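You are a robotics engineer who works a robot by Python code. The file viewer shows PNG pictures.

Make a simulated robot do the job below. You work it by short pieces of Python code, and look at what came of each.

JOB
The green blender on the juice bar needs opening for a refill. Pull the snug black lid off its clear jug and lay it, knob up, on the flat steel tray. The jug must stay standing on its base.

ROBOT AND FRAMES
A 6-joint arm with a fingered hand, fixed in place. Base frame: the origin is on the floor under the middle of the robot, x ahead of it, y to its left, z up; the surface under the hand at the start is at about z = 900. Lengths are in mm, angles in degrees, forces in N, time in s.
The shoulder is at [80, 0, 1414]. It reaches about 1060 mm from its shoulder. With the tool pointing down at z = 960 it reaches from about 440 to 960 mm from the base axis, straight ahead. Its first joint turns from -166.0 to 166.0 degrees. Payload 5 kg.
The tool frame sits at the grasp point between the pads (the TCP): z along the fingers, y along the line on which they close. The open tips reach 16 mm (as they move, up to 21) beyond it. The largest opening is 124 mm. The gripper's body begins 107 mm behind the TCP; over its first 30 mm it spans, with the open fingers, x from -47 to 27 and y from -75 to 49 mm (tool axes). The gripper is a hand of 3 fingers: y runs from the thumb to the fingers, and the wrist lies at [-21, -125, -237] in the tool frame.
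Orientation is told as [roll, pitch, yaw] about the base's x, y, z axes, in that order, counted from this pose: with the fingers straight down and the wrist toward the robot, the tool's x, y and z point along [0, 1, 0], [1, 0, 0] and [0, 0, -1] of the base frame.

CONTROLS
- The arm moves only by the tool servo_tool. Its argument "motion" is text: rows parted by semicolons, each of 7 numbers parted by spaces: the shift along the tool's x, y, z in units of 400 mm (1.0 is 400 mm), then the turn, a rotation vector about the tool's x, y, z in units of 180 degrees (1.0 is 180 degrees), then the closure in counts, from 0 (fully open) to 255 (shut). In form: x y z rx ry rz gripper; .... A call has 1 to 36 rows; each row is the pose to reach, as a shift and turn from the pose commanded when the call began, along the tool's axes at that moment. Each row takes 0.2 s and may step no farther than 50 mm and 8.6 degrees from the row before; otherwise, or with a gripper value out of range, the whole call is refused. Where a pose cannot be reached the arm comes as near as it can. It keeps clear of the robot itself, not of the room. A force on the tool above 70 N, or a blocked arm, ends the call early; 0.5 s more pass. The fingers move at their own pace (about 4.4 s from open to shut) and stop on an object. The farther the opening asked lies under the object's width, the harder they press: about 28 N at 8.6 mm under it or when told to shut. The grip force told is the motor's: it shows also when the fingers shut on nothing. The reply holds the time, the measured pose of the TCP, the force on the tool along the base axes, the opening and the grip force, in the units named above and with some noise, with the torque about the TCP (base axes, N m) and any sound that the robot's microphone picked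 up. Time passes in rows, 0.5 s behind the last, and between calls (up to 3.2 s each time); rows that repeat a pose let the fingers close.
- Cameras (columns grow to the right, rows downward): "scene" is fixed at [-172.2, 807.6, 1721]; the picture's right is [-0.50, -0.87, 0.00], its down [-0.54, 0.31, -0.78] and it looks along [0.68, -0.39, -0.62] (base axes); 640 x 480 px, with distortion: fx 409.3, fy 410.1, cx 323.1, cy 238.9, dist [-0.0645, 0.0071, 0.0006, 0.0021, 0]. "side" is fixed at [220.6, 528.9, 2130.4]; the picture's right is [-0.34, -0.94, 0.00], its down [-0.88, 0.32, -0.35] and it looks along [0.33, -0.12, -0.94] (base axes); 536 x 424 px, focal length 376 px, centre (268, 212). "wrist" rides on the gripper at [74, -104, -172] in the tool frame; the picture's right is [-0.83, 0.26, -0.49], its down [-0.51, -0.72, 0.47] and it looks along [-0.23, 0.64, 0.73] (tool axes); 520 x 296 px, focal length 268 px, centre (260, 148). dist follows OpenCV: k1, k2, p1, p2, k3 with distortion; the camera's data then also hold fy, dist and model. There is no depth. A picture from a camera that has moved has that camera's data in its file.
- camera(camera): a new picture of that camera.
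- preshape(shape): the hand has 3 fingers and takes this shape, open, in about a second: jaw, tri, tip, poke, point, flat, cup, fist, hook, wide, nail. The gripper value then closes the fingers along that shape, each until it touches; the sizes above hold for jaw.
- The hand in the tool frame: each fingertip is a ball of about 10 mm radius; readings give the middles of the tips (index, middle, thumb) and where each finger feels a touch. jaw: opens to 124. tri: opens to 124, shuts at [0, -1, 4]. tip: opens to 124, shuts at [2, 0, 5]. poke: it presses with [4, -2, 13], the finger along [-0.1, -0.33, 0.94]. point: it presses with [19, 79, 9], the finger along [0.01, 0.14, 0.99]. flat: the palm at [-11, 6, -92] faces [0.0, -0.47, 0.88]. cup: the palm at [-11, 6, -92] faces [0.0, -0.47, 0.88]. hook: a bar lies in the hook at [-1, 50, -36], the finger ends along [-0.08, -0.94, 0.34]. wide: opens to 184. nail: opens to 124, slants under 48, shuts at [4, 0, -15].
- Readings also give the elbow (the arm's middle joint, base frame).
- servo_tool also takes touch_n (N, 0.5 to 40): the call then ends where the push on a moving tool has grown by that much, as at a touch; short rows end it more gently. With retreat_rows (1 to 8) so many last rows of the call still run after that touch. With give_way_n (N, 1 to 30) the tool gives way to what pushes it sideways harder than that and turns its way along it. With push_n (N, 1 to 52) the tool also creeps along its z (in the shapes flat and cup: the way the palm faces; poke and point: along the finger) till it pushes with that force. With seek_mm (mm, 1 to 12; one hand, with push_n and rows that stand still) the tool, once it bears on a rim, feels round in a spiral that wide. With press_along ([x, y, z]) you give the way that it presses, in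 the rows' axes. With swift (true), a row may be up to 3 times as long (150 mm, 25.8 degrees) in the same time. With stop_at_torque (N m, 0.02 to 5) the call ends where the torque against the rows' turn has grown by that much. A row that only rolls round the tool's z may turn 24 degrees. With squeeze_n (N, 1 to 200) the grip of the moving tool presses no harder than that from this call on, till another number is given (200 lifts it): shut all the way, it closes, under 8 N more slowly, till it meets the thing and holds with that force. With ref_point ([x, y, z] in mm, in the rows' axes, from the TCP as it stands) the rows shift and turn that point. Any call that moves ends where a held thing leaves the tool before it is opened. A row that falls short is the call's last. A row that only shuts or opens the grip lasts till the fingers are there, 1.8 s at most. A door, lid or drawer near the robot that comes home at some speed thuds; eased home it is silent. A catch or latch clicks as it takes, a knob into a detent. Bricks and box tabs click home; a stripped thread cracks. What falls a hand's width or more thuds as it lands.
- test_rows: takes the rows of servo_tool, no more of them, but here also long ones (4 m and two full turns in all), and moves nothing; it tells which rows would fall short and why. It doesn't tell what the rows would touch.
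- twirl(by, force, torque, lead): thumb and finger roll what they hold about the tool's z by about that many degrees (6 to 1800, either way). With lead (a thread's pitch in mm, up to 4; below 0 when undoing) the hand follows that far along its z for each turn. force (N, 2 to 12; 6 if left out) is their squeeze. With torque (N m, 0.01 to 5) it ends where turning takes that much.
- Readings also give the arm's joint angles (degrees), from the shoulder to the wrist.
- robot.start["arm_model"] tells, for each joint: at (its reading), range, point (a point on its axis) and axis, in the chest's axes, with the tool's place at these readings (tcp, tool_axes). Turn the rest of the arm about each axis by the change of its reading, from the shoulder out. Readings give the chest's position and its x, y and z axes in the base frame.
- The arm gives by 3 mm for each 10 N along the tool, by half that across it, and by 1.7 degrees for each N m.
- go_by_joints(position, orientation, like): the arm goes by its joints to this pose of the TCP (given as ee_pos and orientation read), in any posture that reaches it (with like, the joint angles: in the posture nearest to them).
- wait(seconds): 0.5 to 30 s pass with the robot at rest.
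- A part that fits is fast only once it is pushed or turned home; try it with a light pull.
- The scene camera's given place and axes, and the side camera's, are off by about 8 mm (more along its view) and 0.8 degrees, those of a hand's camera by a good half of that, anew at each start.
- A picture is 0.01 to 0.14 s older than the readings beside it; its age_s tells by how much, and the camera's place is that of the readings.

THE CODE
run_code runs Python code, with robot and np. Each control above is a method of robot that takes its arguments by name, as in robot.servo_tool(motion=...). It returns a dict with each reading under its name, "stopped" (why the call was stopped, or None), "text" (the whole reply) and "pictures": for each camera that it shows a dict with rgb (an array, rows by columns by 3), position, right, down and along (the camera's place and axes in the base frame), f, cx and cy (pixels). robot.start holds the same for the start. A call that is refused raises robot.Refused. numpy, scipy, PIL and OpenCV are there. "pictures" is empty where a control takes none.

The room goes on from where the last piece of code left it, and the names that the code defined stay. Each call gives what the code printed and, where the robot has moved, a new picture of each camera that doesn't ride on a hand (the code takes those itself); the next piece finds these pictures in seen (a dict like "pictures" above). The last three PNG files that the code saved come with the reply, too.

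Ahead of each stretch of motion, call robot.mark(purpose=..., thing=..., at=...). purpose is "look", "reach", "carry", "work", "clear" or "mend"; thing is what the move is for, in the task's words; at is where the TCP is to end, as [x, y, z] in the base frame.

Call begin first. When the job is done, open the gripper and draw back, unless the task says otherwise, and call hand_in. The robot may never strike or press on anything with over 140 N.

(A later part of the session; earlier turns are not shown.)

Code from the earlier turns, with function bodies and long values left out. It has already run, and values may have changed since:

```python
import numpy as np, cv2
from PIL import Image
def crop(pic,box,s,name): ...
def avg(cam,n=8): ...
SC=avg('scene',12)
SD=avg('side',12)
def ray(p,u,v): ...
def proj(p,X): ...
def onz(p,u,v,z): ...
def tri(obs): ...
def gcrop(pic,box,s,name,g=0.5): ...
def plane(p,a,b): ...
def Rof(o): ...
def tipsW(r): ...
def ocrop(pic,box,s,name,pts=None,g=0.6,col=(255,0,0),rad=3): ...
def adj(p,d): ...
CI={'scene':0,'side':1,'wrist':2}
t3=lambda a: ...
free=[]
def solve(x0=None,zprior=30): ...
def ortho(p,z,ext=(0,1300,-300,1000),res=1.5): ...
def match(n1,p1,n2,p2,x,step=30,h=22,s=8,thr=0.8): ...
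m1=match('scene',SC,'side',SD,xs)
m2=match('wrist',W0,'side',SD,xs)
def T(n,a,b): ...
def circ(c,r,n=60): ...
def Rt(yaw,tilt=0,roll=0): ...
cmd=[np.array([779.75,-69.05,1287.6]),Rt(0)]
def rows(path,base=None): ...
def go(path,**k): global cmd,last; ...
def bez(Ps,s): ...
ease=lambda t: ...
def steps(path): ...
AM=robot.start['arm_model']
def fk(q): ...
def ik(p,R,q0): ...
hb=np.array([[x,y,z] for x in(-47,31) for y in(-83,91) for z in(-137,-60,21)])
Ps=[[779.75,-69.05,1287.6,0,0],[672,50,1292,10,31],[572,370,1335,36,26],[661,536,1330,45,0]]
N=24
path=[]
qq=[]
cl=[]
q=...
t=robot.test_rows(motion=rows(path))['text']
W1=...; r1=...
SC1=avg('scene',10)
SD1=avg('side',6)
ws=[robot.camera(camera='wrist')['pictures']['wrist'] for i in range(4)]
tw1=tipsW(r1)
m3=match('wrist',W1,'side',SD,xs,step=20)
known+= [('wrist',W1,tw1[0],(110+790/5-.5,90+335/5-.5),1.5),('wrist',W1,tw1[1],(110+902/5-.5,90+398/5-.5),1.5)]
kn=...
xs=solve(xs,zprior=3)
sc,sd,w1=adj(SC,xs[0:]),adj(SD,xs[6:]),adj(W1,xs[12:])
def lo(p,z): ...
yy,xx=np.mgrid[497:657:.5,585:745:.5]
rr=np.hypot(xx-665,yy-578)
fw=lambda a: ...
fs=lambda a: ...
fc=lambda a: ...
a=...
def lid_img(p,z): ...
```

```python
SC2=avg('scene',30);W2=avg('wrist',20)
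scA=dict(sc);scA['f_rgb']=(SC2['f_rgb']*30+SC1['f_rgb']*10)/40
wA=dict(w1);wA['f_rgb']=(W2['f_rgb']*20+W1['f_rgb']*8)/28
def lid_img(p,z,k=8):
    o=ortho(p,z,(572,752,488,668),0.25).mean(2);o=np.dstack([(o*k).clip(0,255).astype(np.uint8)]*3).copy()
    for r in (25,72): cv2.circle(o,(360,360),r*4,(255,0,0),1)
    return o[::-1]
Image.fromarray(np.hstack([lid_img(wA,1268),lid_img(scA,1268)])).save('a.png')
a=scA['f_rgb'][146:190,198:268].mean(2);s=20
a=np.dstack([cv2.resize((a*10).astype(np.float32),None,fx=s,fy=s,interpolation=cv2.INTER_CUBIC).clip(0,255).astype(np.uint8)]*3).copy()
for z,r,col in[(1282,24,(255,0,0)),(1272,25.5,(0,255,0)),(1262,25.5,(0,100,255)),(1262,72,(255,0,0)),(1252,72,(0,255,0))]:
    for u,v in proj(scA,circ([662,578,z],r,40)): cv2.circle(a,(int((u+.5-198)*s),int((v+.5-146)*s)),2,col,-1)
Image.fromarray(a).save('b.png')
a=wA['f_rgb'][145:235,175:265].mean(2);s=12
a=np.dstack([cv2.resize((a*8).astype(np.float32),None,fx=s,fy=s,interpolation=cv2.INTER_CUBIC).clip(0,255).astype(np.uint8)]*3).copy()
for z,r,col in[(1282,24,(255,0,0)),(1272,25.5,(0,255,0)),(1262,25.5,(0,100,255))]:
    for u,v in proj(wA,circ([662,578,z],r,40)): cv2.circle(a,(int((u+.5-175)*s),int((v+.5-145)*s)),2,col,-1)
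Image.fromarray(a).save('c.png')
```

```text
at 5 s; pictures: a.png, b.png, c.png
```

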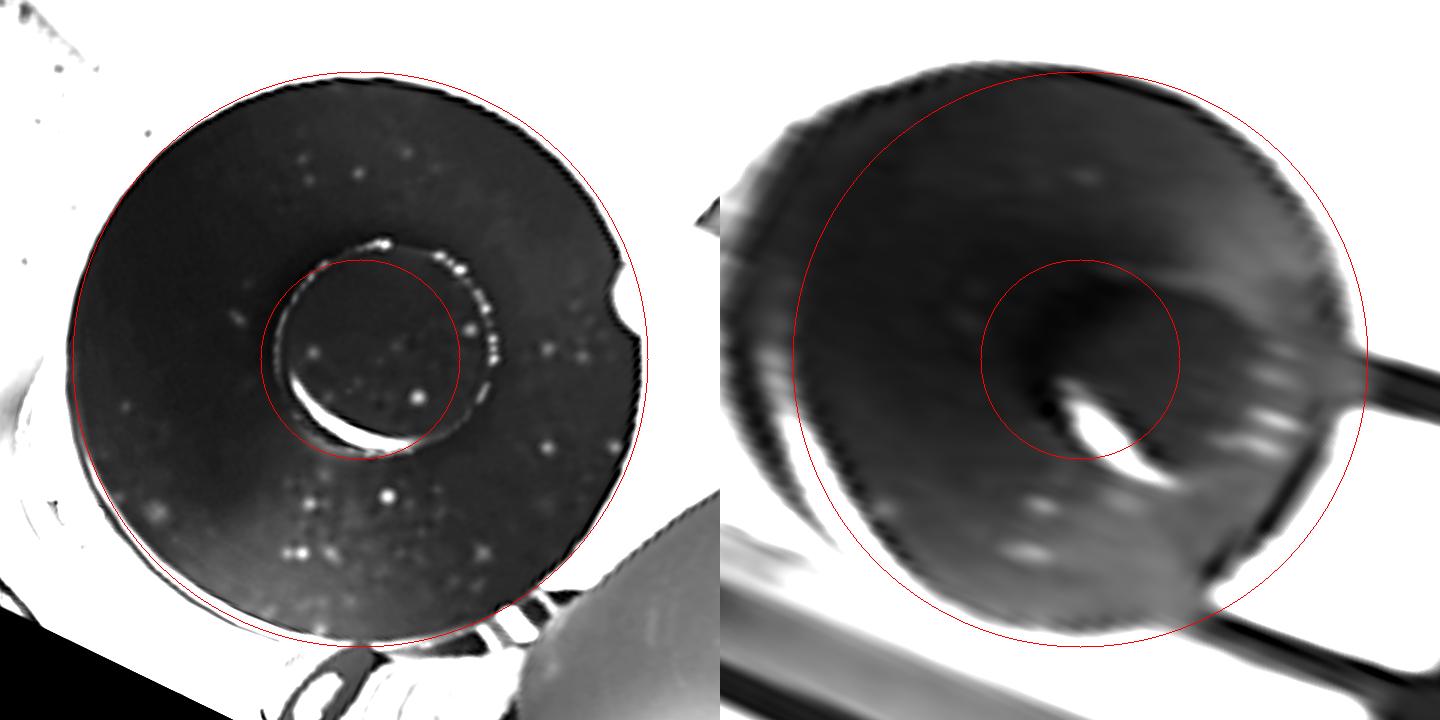

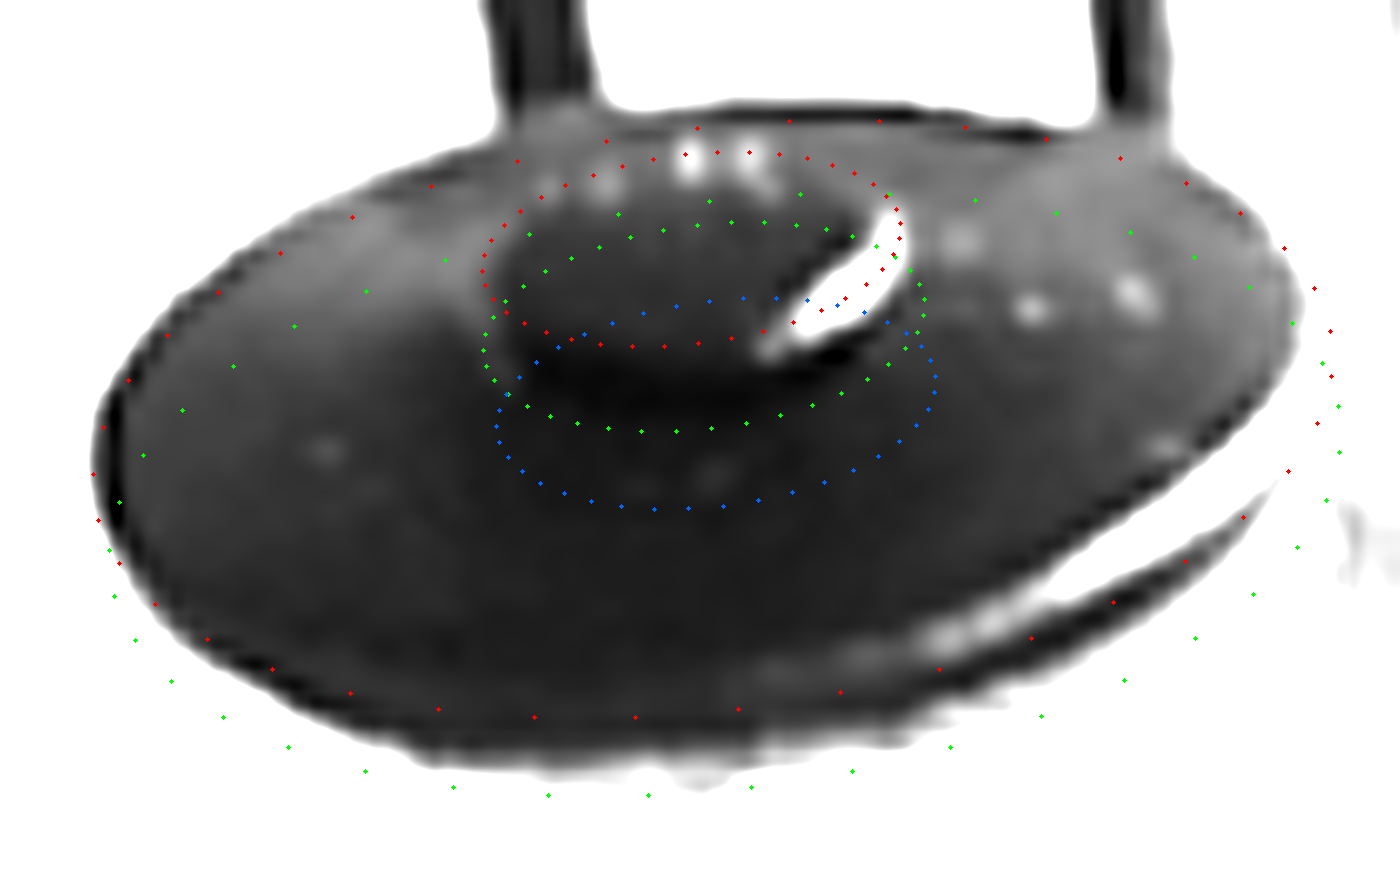

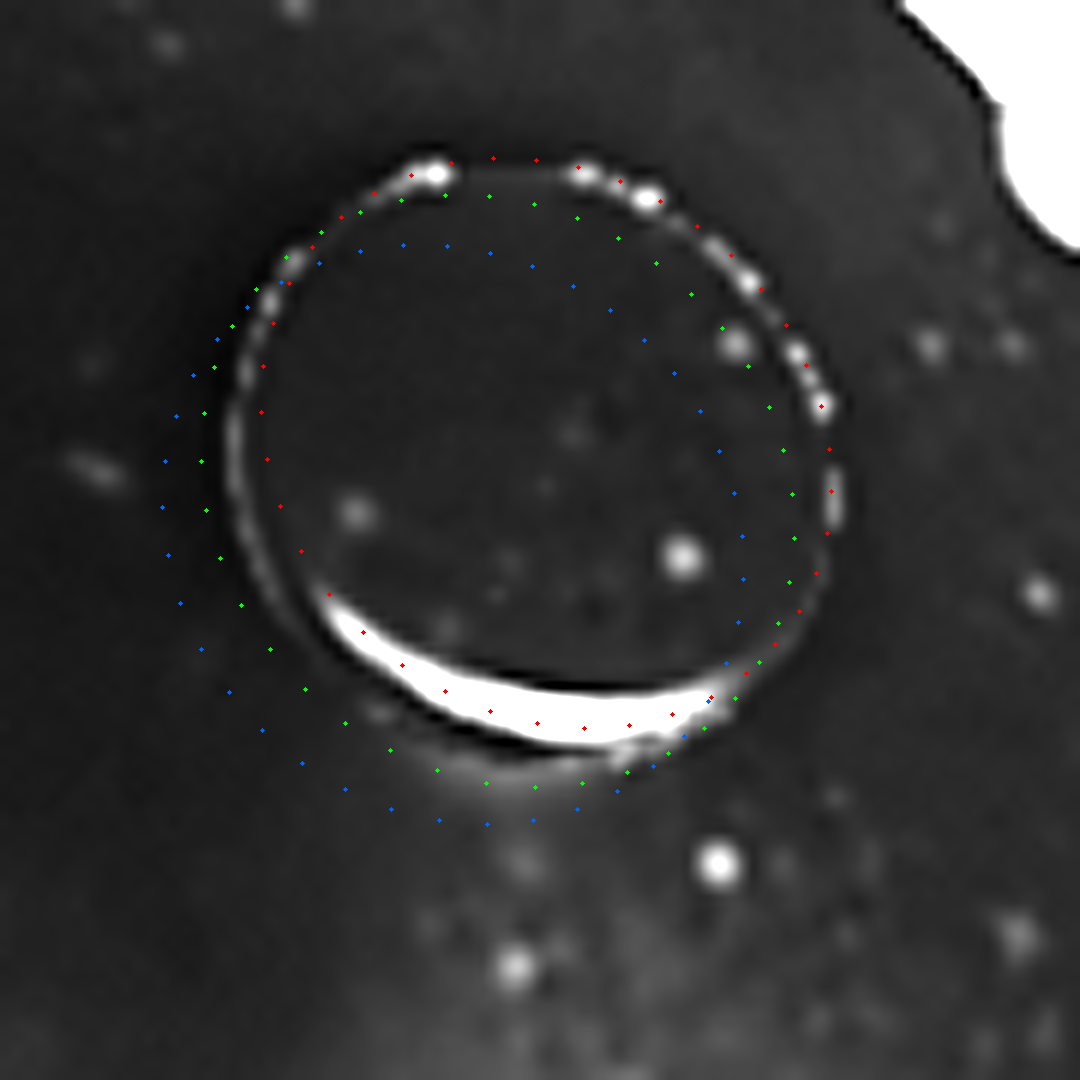

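```python
G=np.array([659.8,580.0])
Ps=[cmd[0],[G[0],G[1]-8,1326],[*G,1322],[*G,1298]]
path=[(bez(Ps,ease(i/7)),Rt(45),85+17*i/7) for i in range(1,8)]
robot.mark(purpose='reach',thing='knob of the black lid',at=[660,580,1285])
r=go(path)
path=[(np.array([*G,z]),Rt(45),102) for z in np.arange(1296,1279,-1.5)]
r2=go(path,touch_n=2.5)
W3=avg('wrist',6);SC3=avg('scene',8)
pts=np.r_[circ([662,578,1282],24,20),tipsW(r2)]
ocrop(adj(W3,xs[12:]),(110,90,370,296),5,'a.png',pts,g=0.45,rad=2)
ocrop(adj(SC3,xs),(185,110,285,200),11,'b.png',tipsW(r2),g=0.45,rad=2)
print(tipsW(r2))
```

```text
t: 7.0
ee_pos: [660.3, 580.0, 1297.5]
orientation: [-0.2, -0.1, 44.8]
contact_force: [-0.5, 0.3, -0.1]
wrist_torque: [-0.03, -0.01, -0.04]
finger_gap: 73.6
finger_force: 0.0
shape: jaw
fingertips: [[7.8, 47.8, 5.0], [-16.3, 46.8, 4.5], [0.5, -47.6, 2.5]]
joint angles: [-43.3, 69.9, 0.0, 64.1, 0.7, -96.9, -1.1]
elbow: [369.8, 276.8, 1308.0]
joints allow a turn about the tool's z of: [70.0, -50.0]
chest position: [1.0, -0.6, 1413.5]
chest axes: [[1.0, 0.0, 0.0], [0.0, 1.0, 0.0], [0.0, 0.0, 1.0]]
t: 9.8
ee_pos: [660.1, 579.8, 1283.9]
orientation: [-0.2, -0.2, 44.8]
contact_force: [-0.7, -0.3, 0.7]
wrist_torque: [0.03, -0.04, 0.02]
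finger_gap: 73.7
finger_force: 0.0
shape: jaw
fingertips: [[7.8, 47.8, 5.0], [-16.3, 46.8, 4.5], [0.5, -47.6, 2.5]]
touch: [-, [-10.2, 46.5, 15.8], -]
joint angles: [-43.4, 68.3, 0.0, 65.1, 0.7, -96.2, -1.1]
elbow: [368.2, 276.5, 1295.6]
joints allow a turn about the tool's z of: [70.0, -50.0]
chest position: [1.0, -0.6, 1413.5]
chest axes: [[1.0, 0.0, 0.0], [0.0, 1.0, 0.0], [0.0, 0.0, 1.0]]
stopped in row 12: the force on the tool changed by as much as was asked; the commanded pose now lies on the row's line, as far along as the tool got
[[ 688.5  619.  1279. ]
 [ 704.8  601.2 1279.6]
 [ 626.   546.6 1281.2]]
at 10 s; pictures: scene, side, a.png, b.png
```

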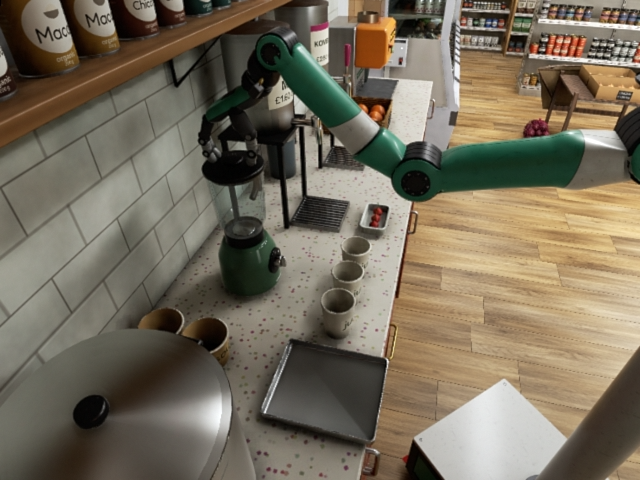

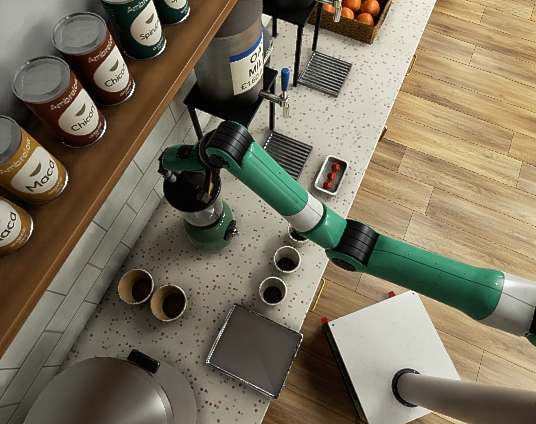

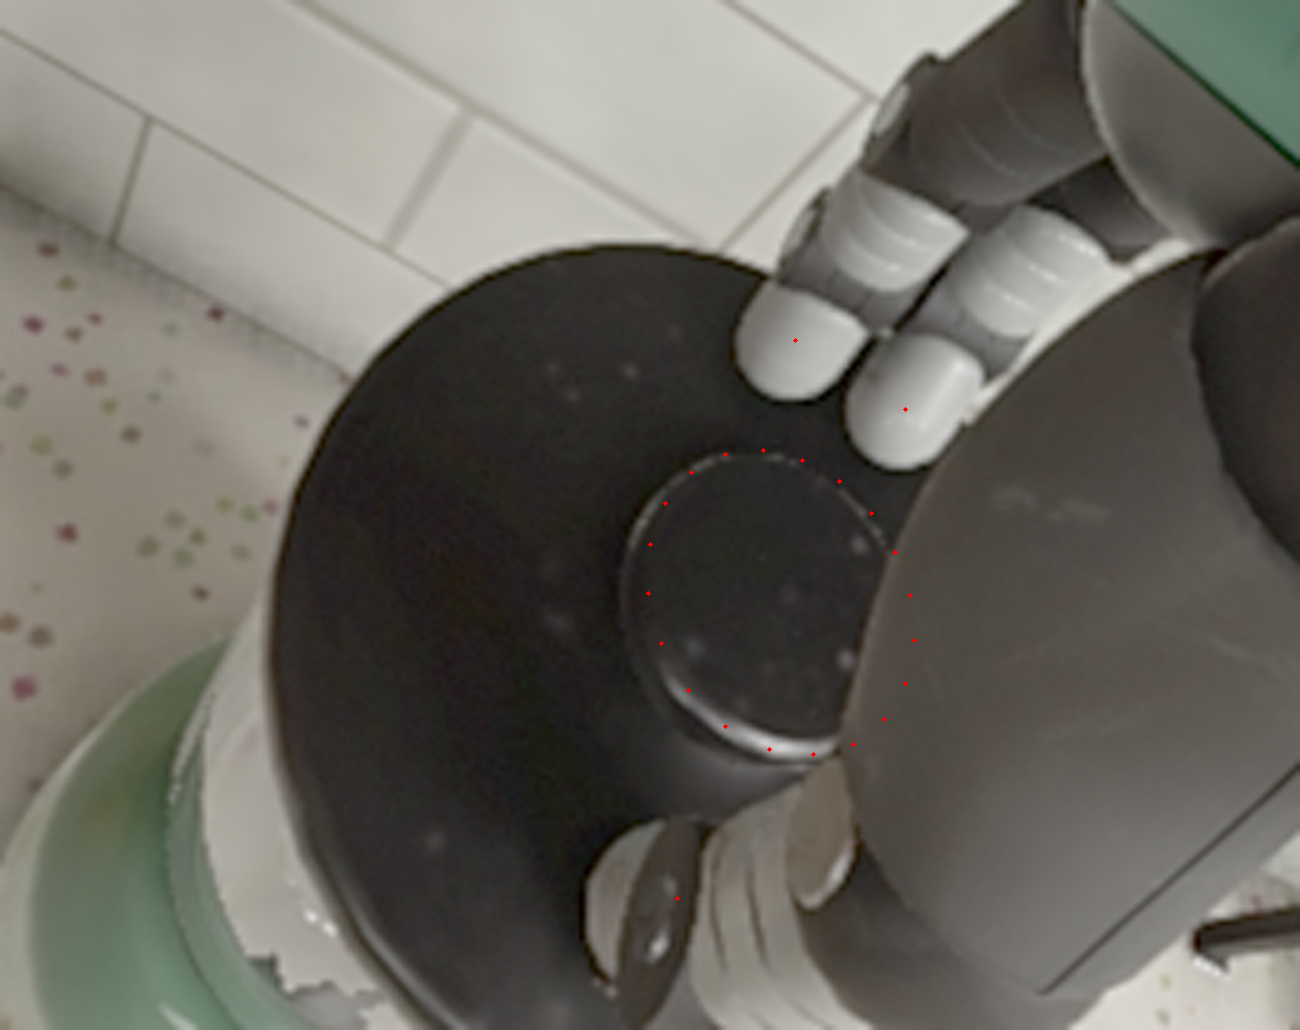

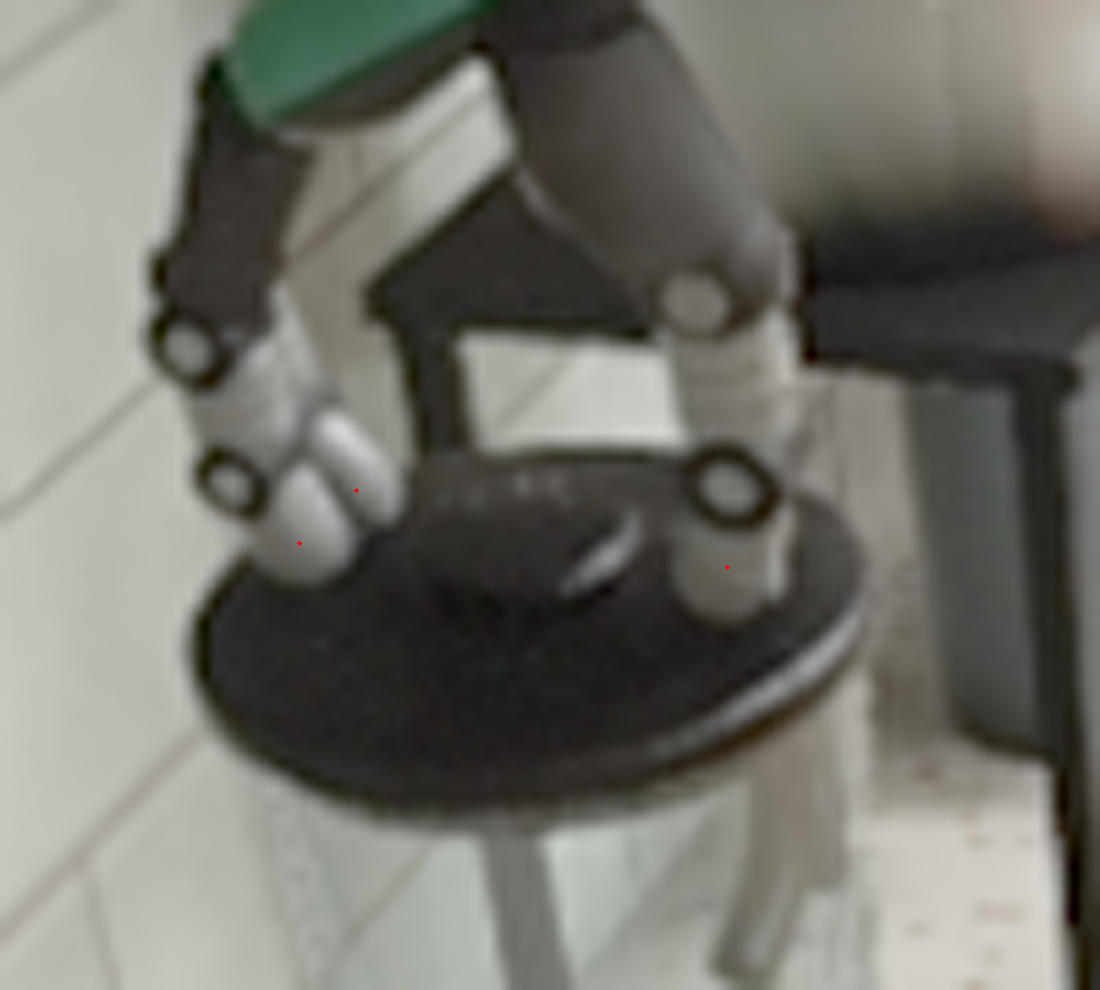

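```python
cmd=[np.array([*G,1283.9]),Rt(45)]
robot.mark(purpose='reach',thing='knob of the black lid',at=[660,580,1284])
path=[(np.array([*G,1284.0]),Rt(45,1.0),255)]*5
r3=go(path)
W4=avg('wrist',6);SC4=avg('scene',8);SD4=avg('side',4)
pts=np.r_[circ([662,578,1282],24,20),tipsW(r3)]
ocrop(adj(W4,xs[12:]),(110,90,370,296),5,'a.png',pts,g=0.45,rad=2)
ocrop(adj(SC4,xs),(185,110,285,200),11,'b.png',tipsW(r3),g=0.45,rad=2)
print(tipsW(r3))
```

```text
t: 11.2
ee_pos: [660.3, 580.7, 1283.3]
orientation: [0.2, -0.9, 45.0]
contact_force: [-0.2, 0.1, 1.5]
mean force: [-0.27, -0.1, 1.59]
wrist_torque: [-0.04, 0.04, 0.01]
finger_gap: 48.0
finger_force: 0.1
shape: jaw
fingertips: [[8.4, 31.7, 5.3], [-16.2, 32.0, 4.7], [0.2, -36.1, 3.0]]
touch: [-, -, [4.5, -38.0, 13.6]]
joint angles: [-43.2, 67.8, 0.0, 66.2, 1.2, -96.0, -1.3]
elbow: [372.9, 274.0, 1293.8]
joints allow a turn about the tool's z of: [70.0, -50.0]
chest position: [1.0, -0.7, 1413.5]
chest axes: [[1.0, 0.0, 0.0], [0.0, 1.0, 0.0], [0.0, 0.0, 1.0]]
[[ 676.8  609.1 1278.5]
 [ 694.4  591.9 1279. ]
 [ 634.7  555.4 1279.7]]
at 11 s; pictures: scene, side, a.png, b.png
```

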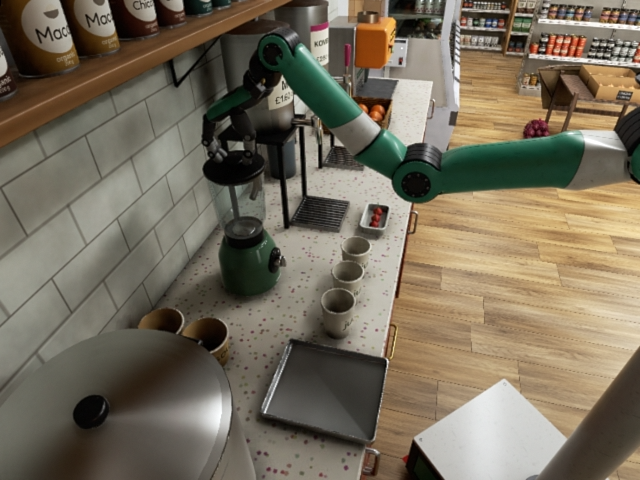

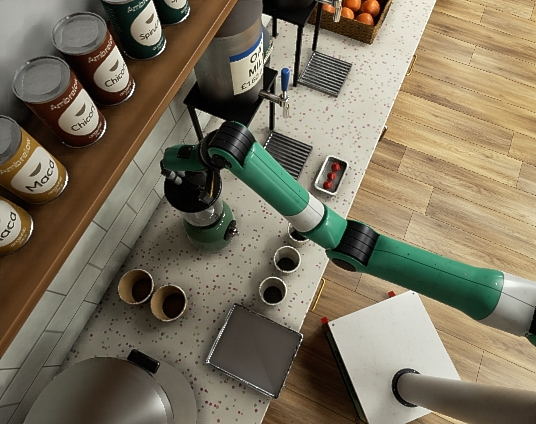

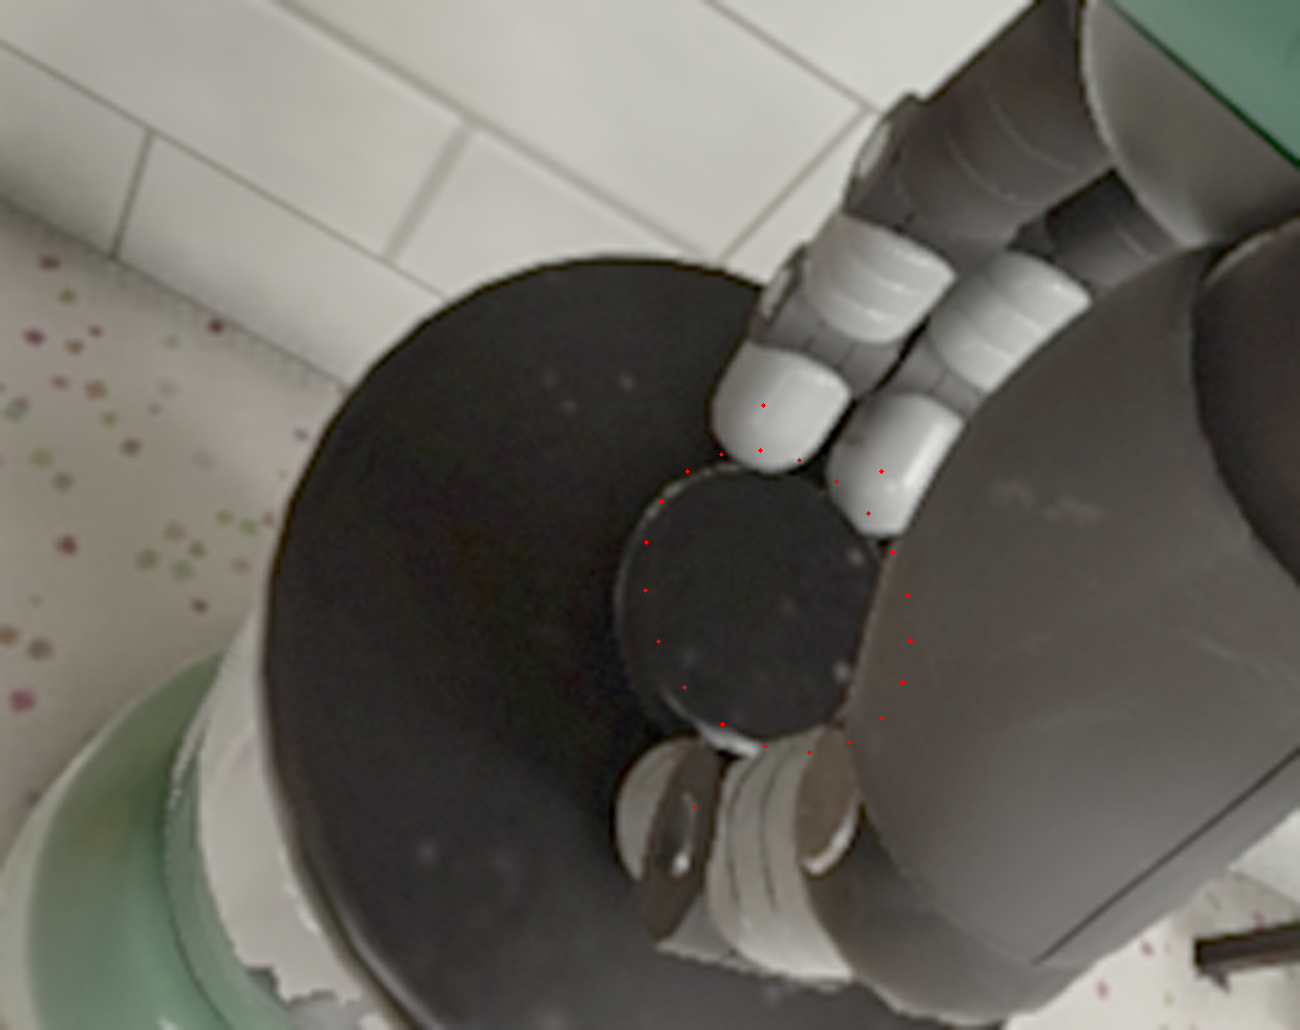

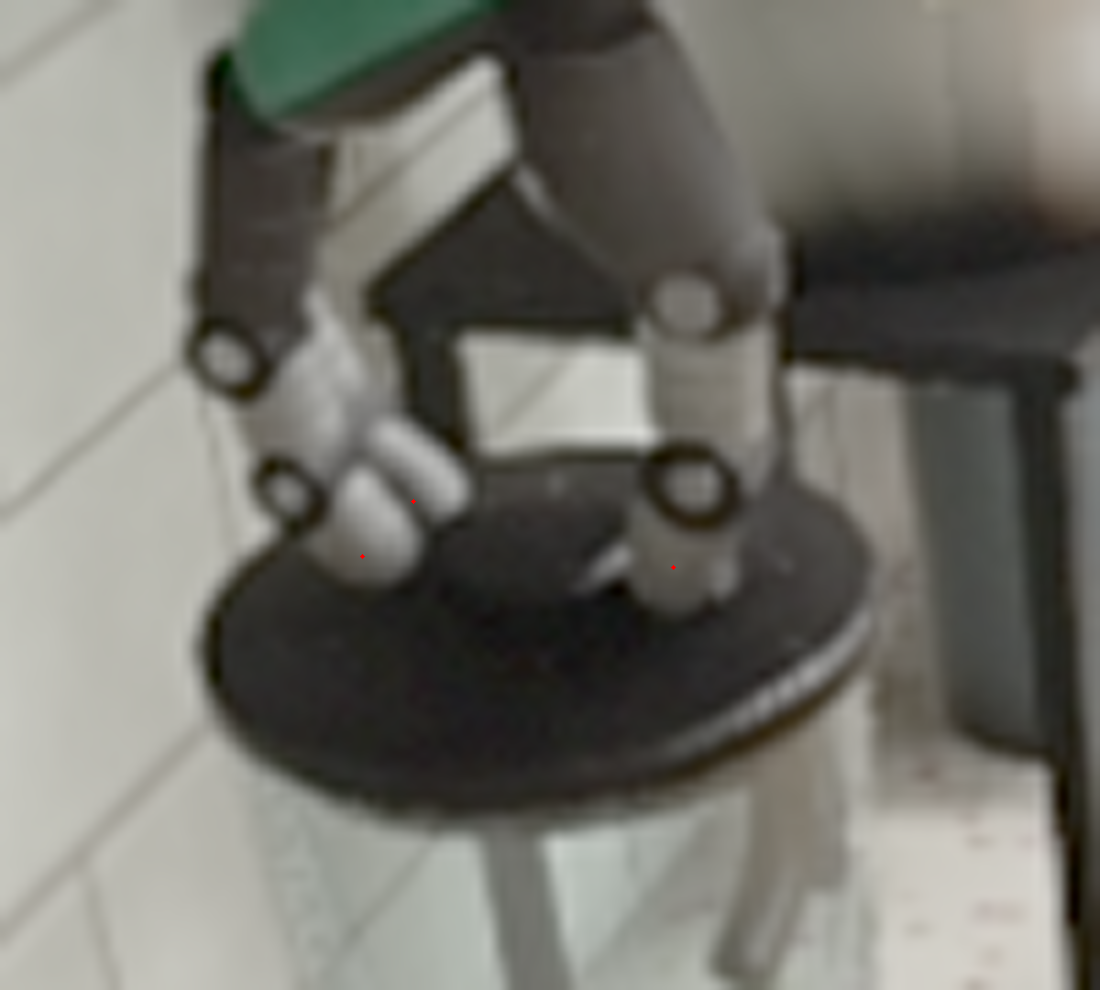

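```python
r4=robot.wait(seconds=0.5);print(r4['text'])
W4=avg('wrist',6);SC4=avg('scene',8);SD4=avg('side',4)
pts=np.r_[circ([662,578,1282],24,20),tipsW(r4)]
ocrop(adj(W4,xs[12:]),(110,90,370,296),5,'a.png',pts,g=0.45,rad=2)
def side_by(ps,box,s,name,g=0.55):
    ims=[cv2.resize((255*(p['f_rgb'][box[1]:box[3],box[0]:box[2]]/255)**g).astype(np.float32),None,fx=s,fy=s,interpolation=cv2.INTER_CUBIC).clip(0,255).astype(np.uint8) for p in ps]
    Image.fromarray(np.hstack(ims)).save(name)
side_by([SC,SC4],(190,115,300,305),6,'b.png')
```

```text
t: 11.7
ee_pos: [660.3, 580.9, 1283.2]
orientation: [0.2, -0.9, 45.0]
contact_force: [0.2, -0.3, 0.7]
mean force: [-0.26, -0.36, 1.39]
wrist_torque: [-0.08, 0.1, 0.02]
finger_gap: 44.3
finger_force: 28.2
shape: jaw
fingertips: [[7.4, 30.9, 5.8], [-16.3, 31.3, 4.8], [0.1, -32.7, 3.3]]
touch: [[6.4, 24.0, 5.1], [-13.9, 23.7, 5.2], [-1.3, -26.8, 4.4]]
joint angles: [-43.2, 67.8, 0.0, 66.1, 1.2, -96.0, -1.3]
elbow: [372.9, 274.0, 1293.8]
chest position: [1.0, -0.6, 1413.5]
chest axes: [[1.0, 0.0, 0.0], [0.0, 1.0, -0.0001], [0.0, 0.0001, 1.0]]
at 12 s; pictures: scene, side, a.png, b.png
```

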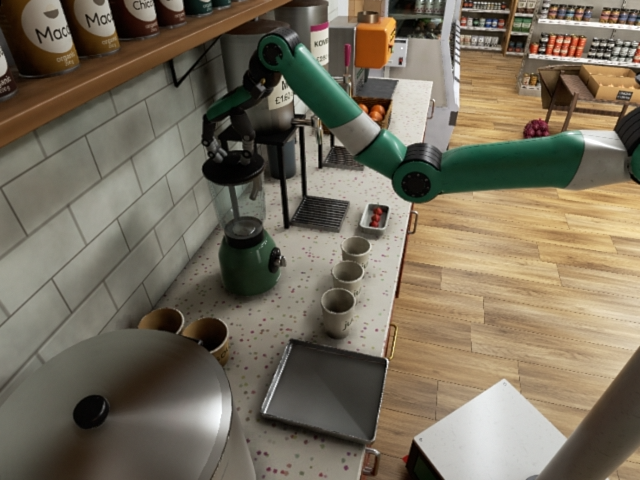

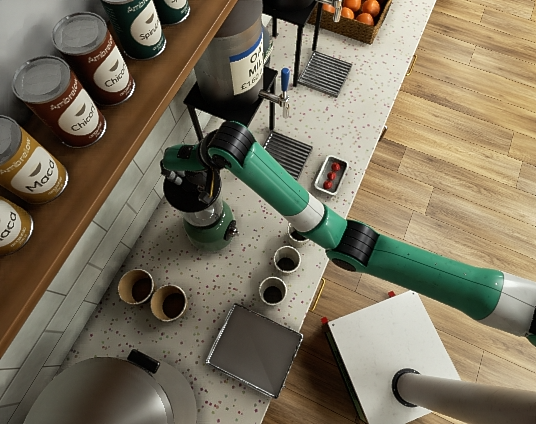

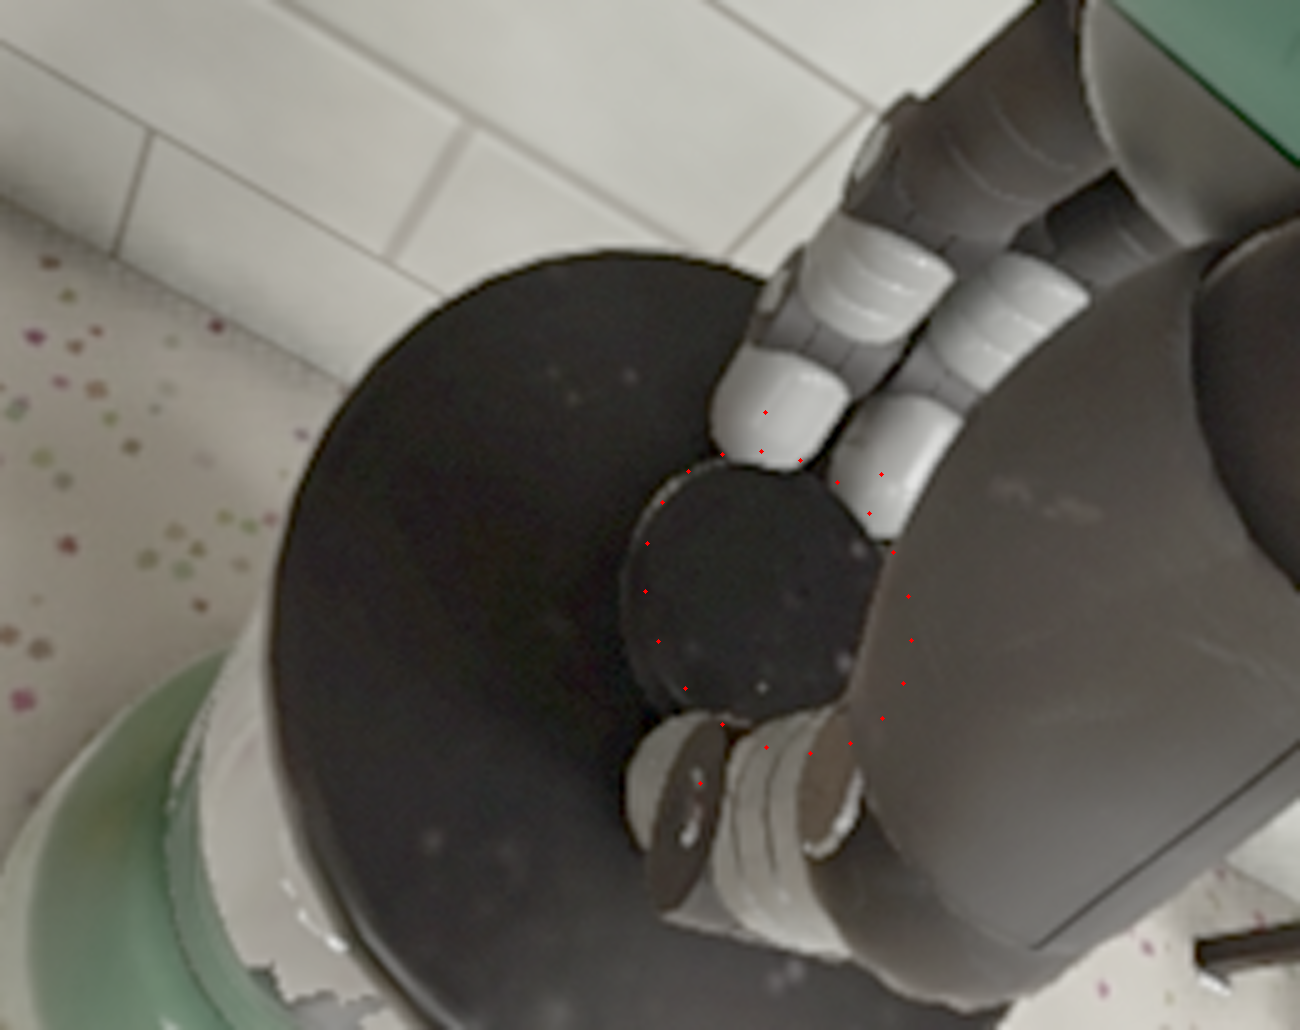

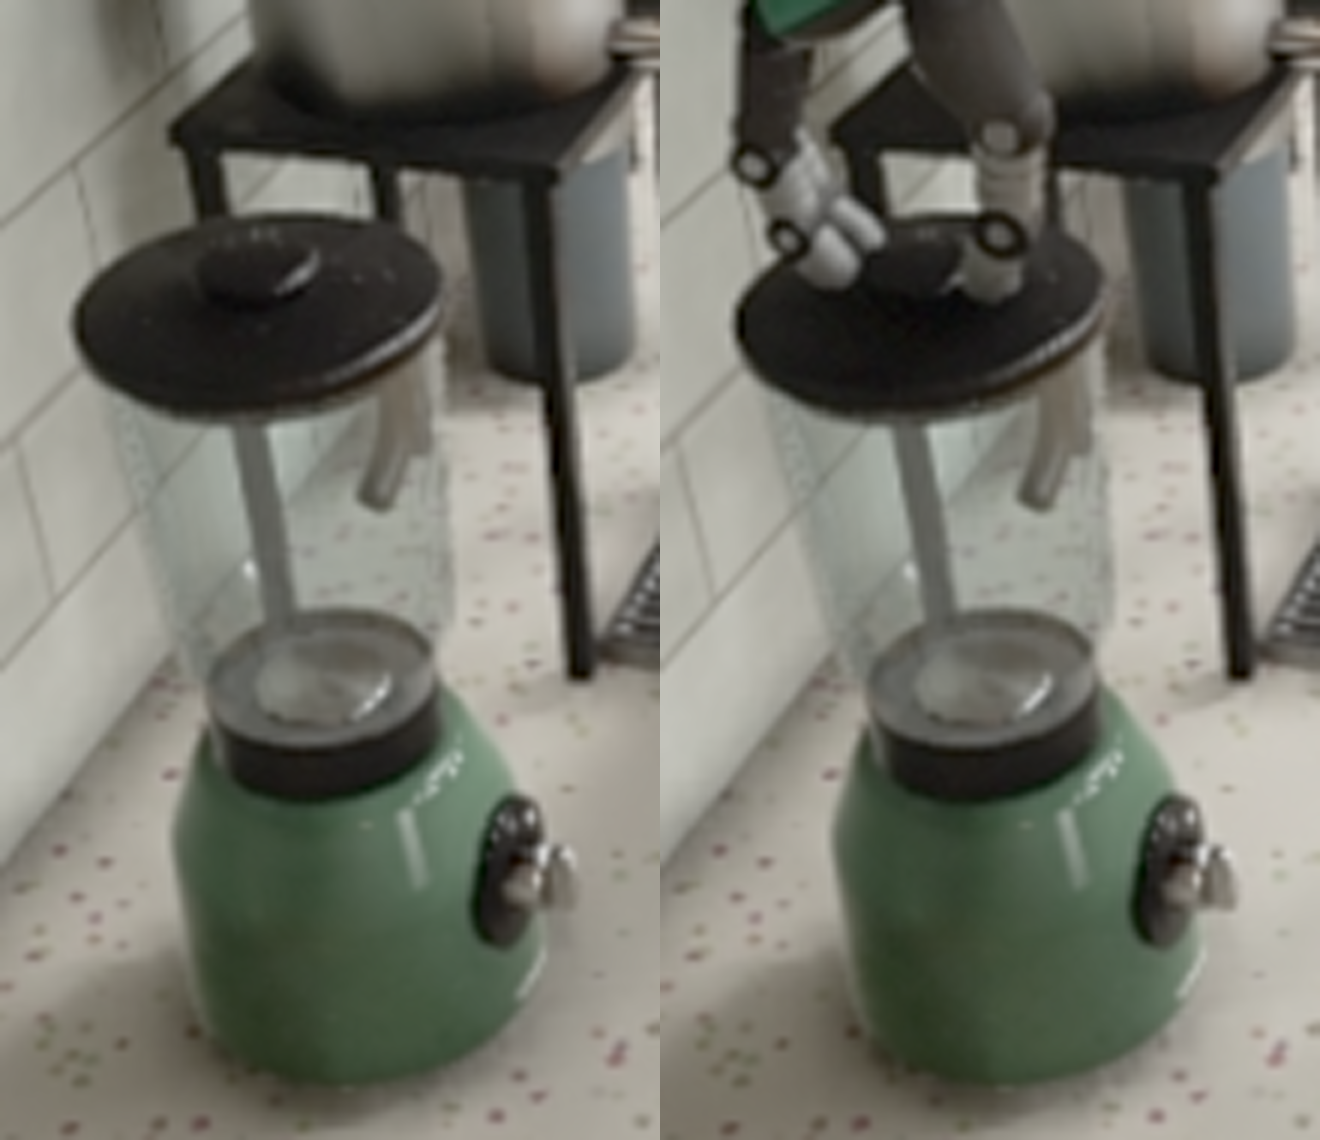

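```python
robot.mark(purpose='work',thing='black lid',at=[660,580,1298])
path=[(np.array([*G,1284.0+d]),Rt(45,1.0),255) for d in (1,2.2,3.6,5,6.6,8.4,10.3,12.2,14)]
r5=go(path)
W5=avg('wrist',4);SC5=avg('scene',8);SD5=avg('side',4)
side_by([W4,W5],(90,90,350,296),3,'a.png')
side_by([SC4,SC5],(190,115,300,305),6,'b.png')
```

```text
t: 14.0
ee_pos: [659.2, 580.9, 1297.9]
orientation: [0.1, -1.0, 45.0]
contact_force: [0.6, 0.5, -1.8]
wrist_torque: [0.0, -0.01, 0.03]
finger_gap: 41.1
finger_force: 27.8
shape: jaw
fingertips: [[8.6, 30.3, 4.6], [-14.7, 31.5, 4.8], [0.1, -32.7, 3.3]]
touch: [[7.8, 24.1, 5.8], [-12.8, 24.6, 4.3], [-0.9, -25.4, 3.3]]
joint angles: [-43.2, 69.1, 0.0, 65.7, 1.2, -96.7, -1.3]
elbow: [374.6, 274.6, 1302.7]
joints allow a turn about the tool's z of: [70.0, -50.0]
chest position: [1.0, -0.6, 1413.5]
chest axes: [[1.0, 0.0, 0.0], [0.0, 1.0, -0.0001], [0.0, 0.0001, 1.0]]
at 14 s; pictures: scene, side, a.png, b.png
```

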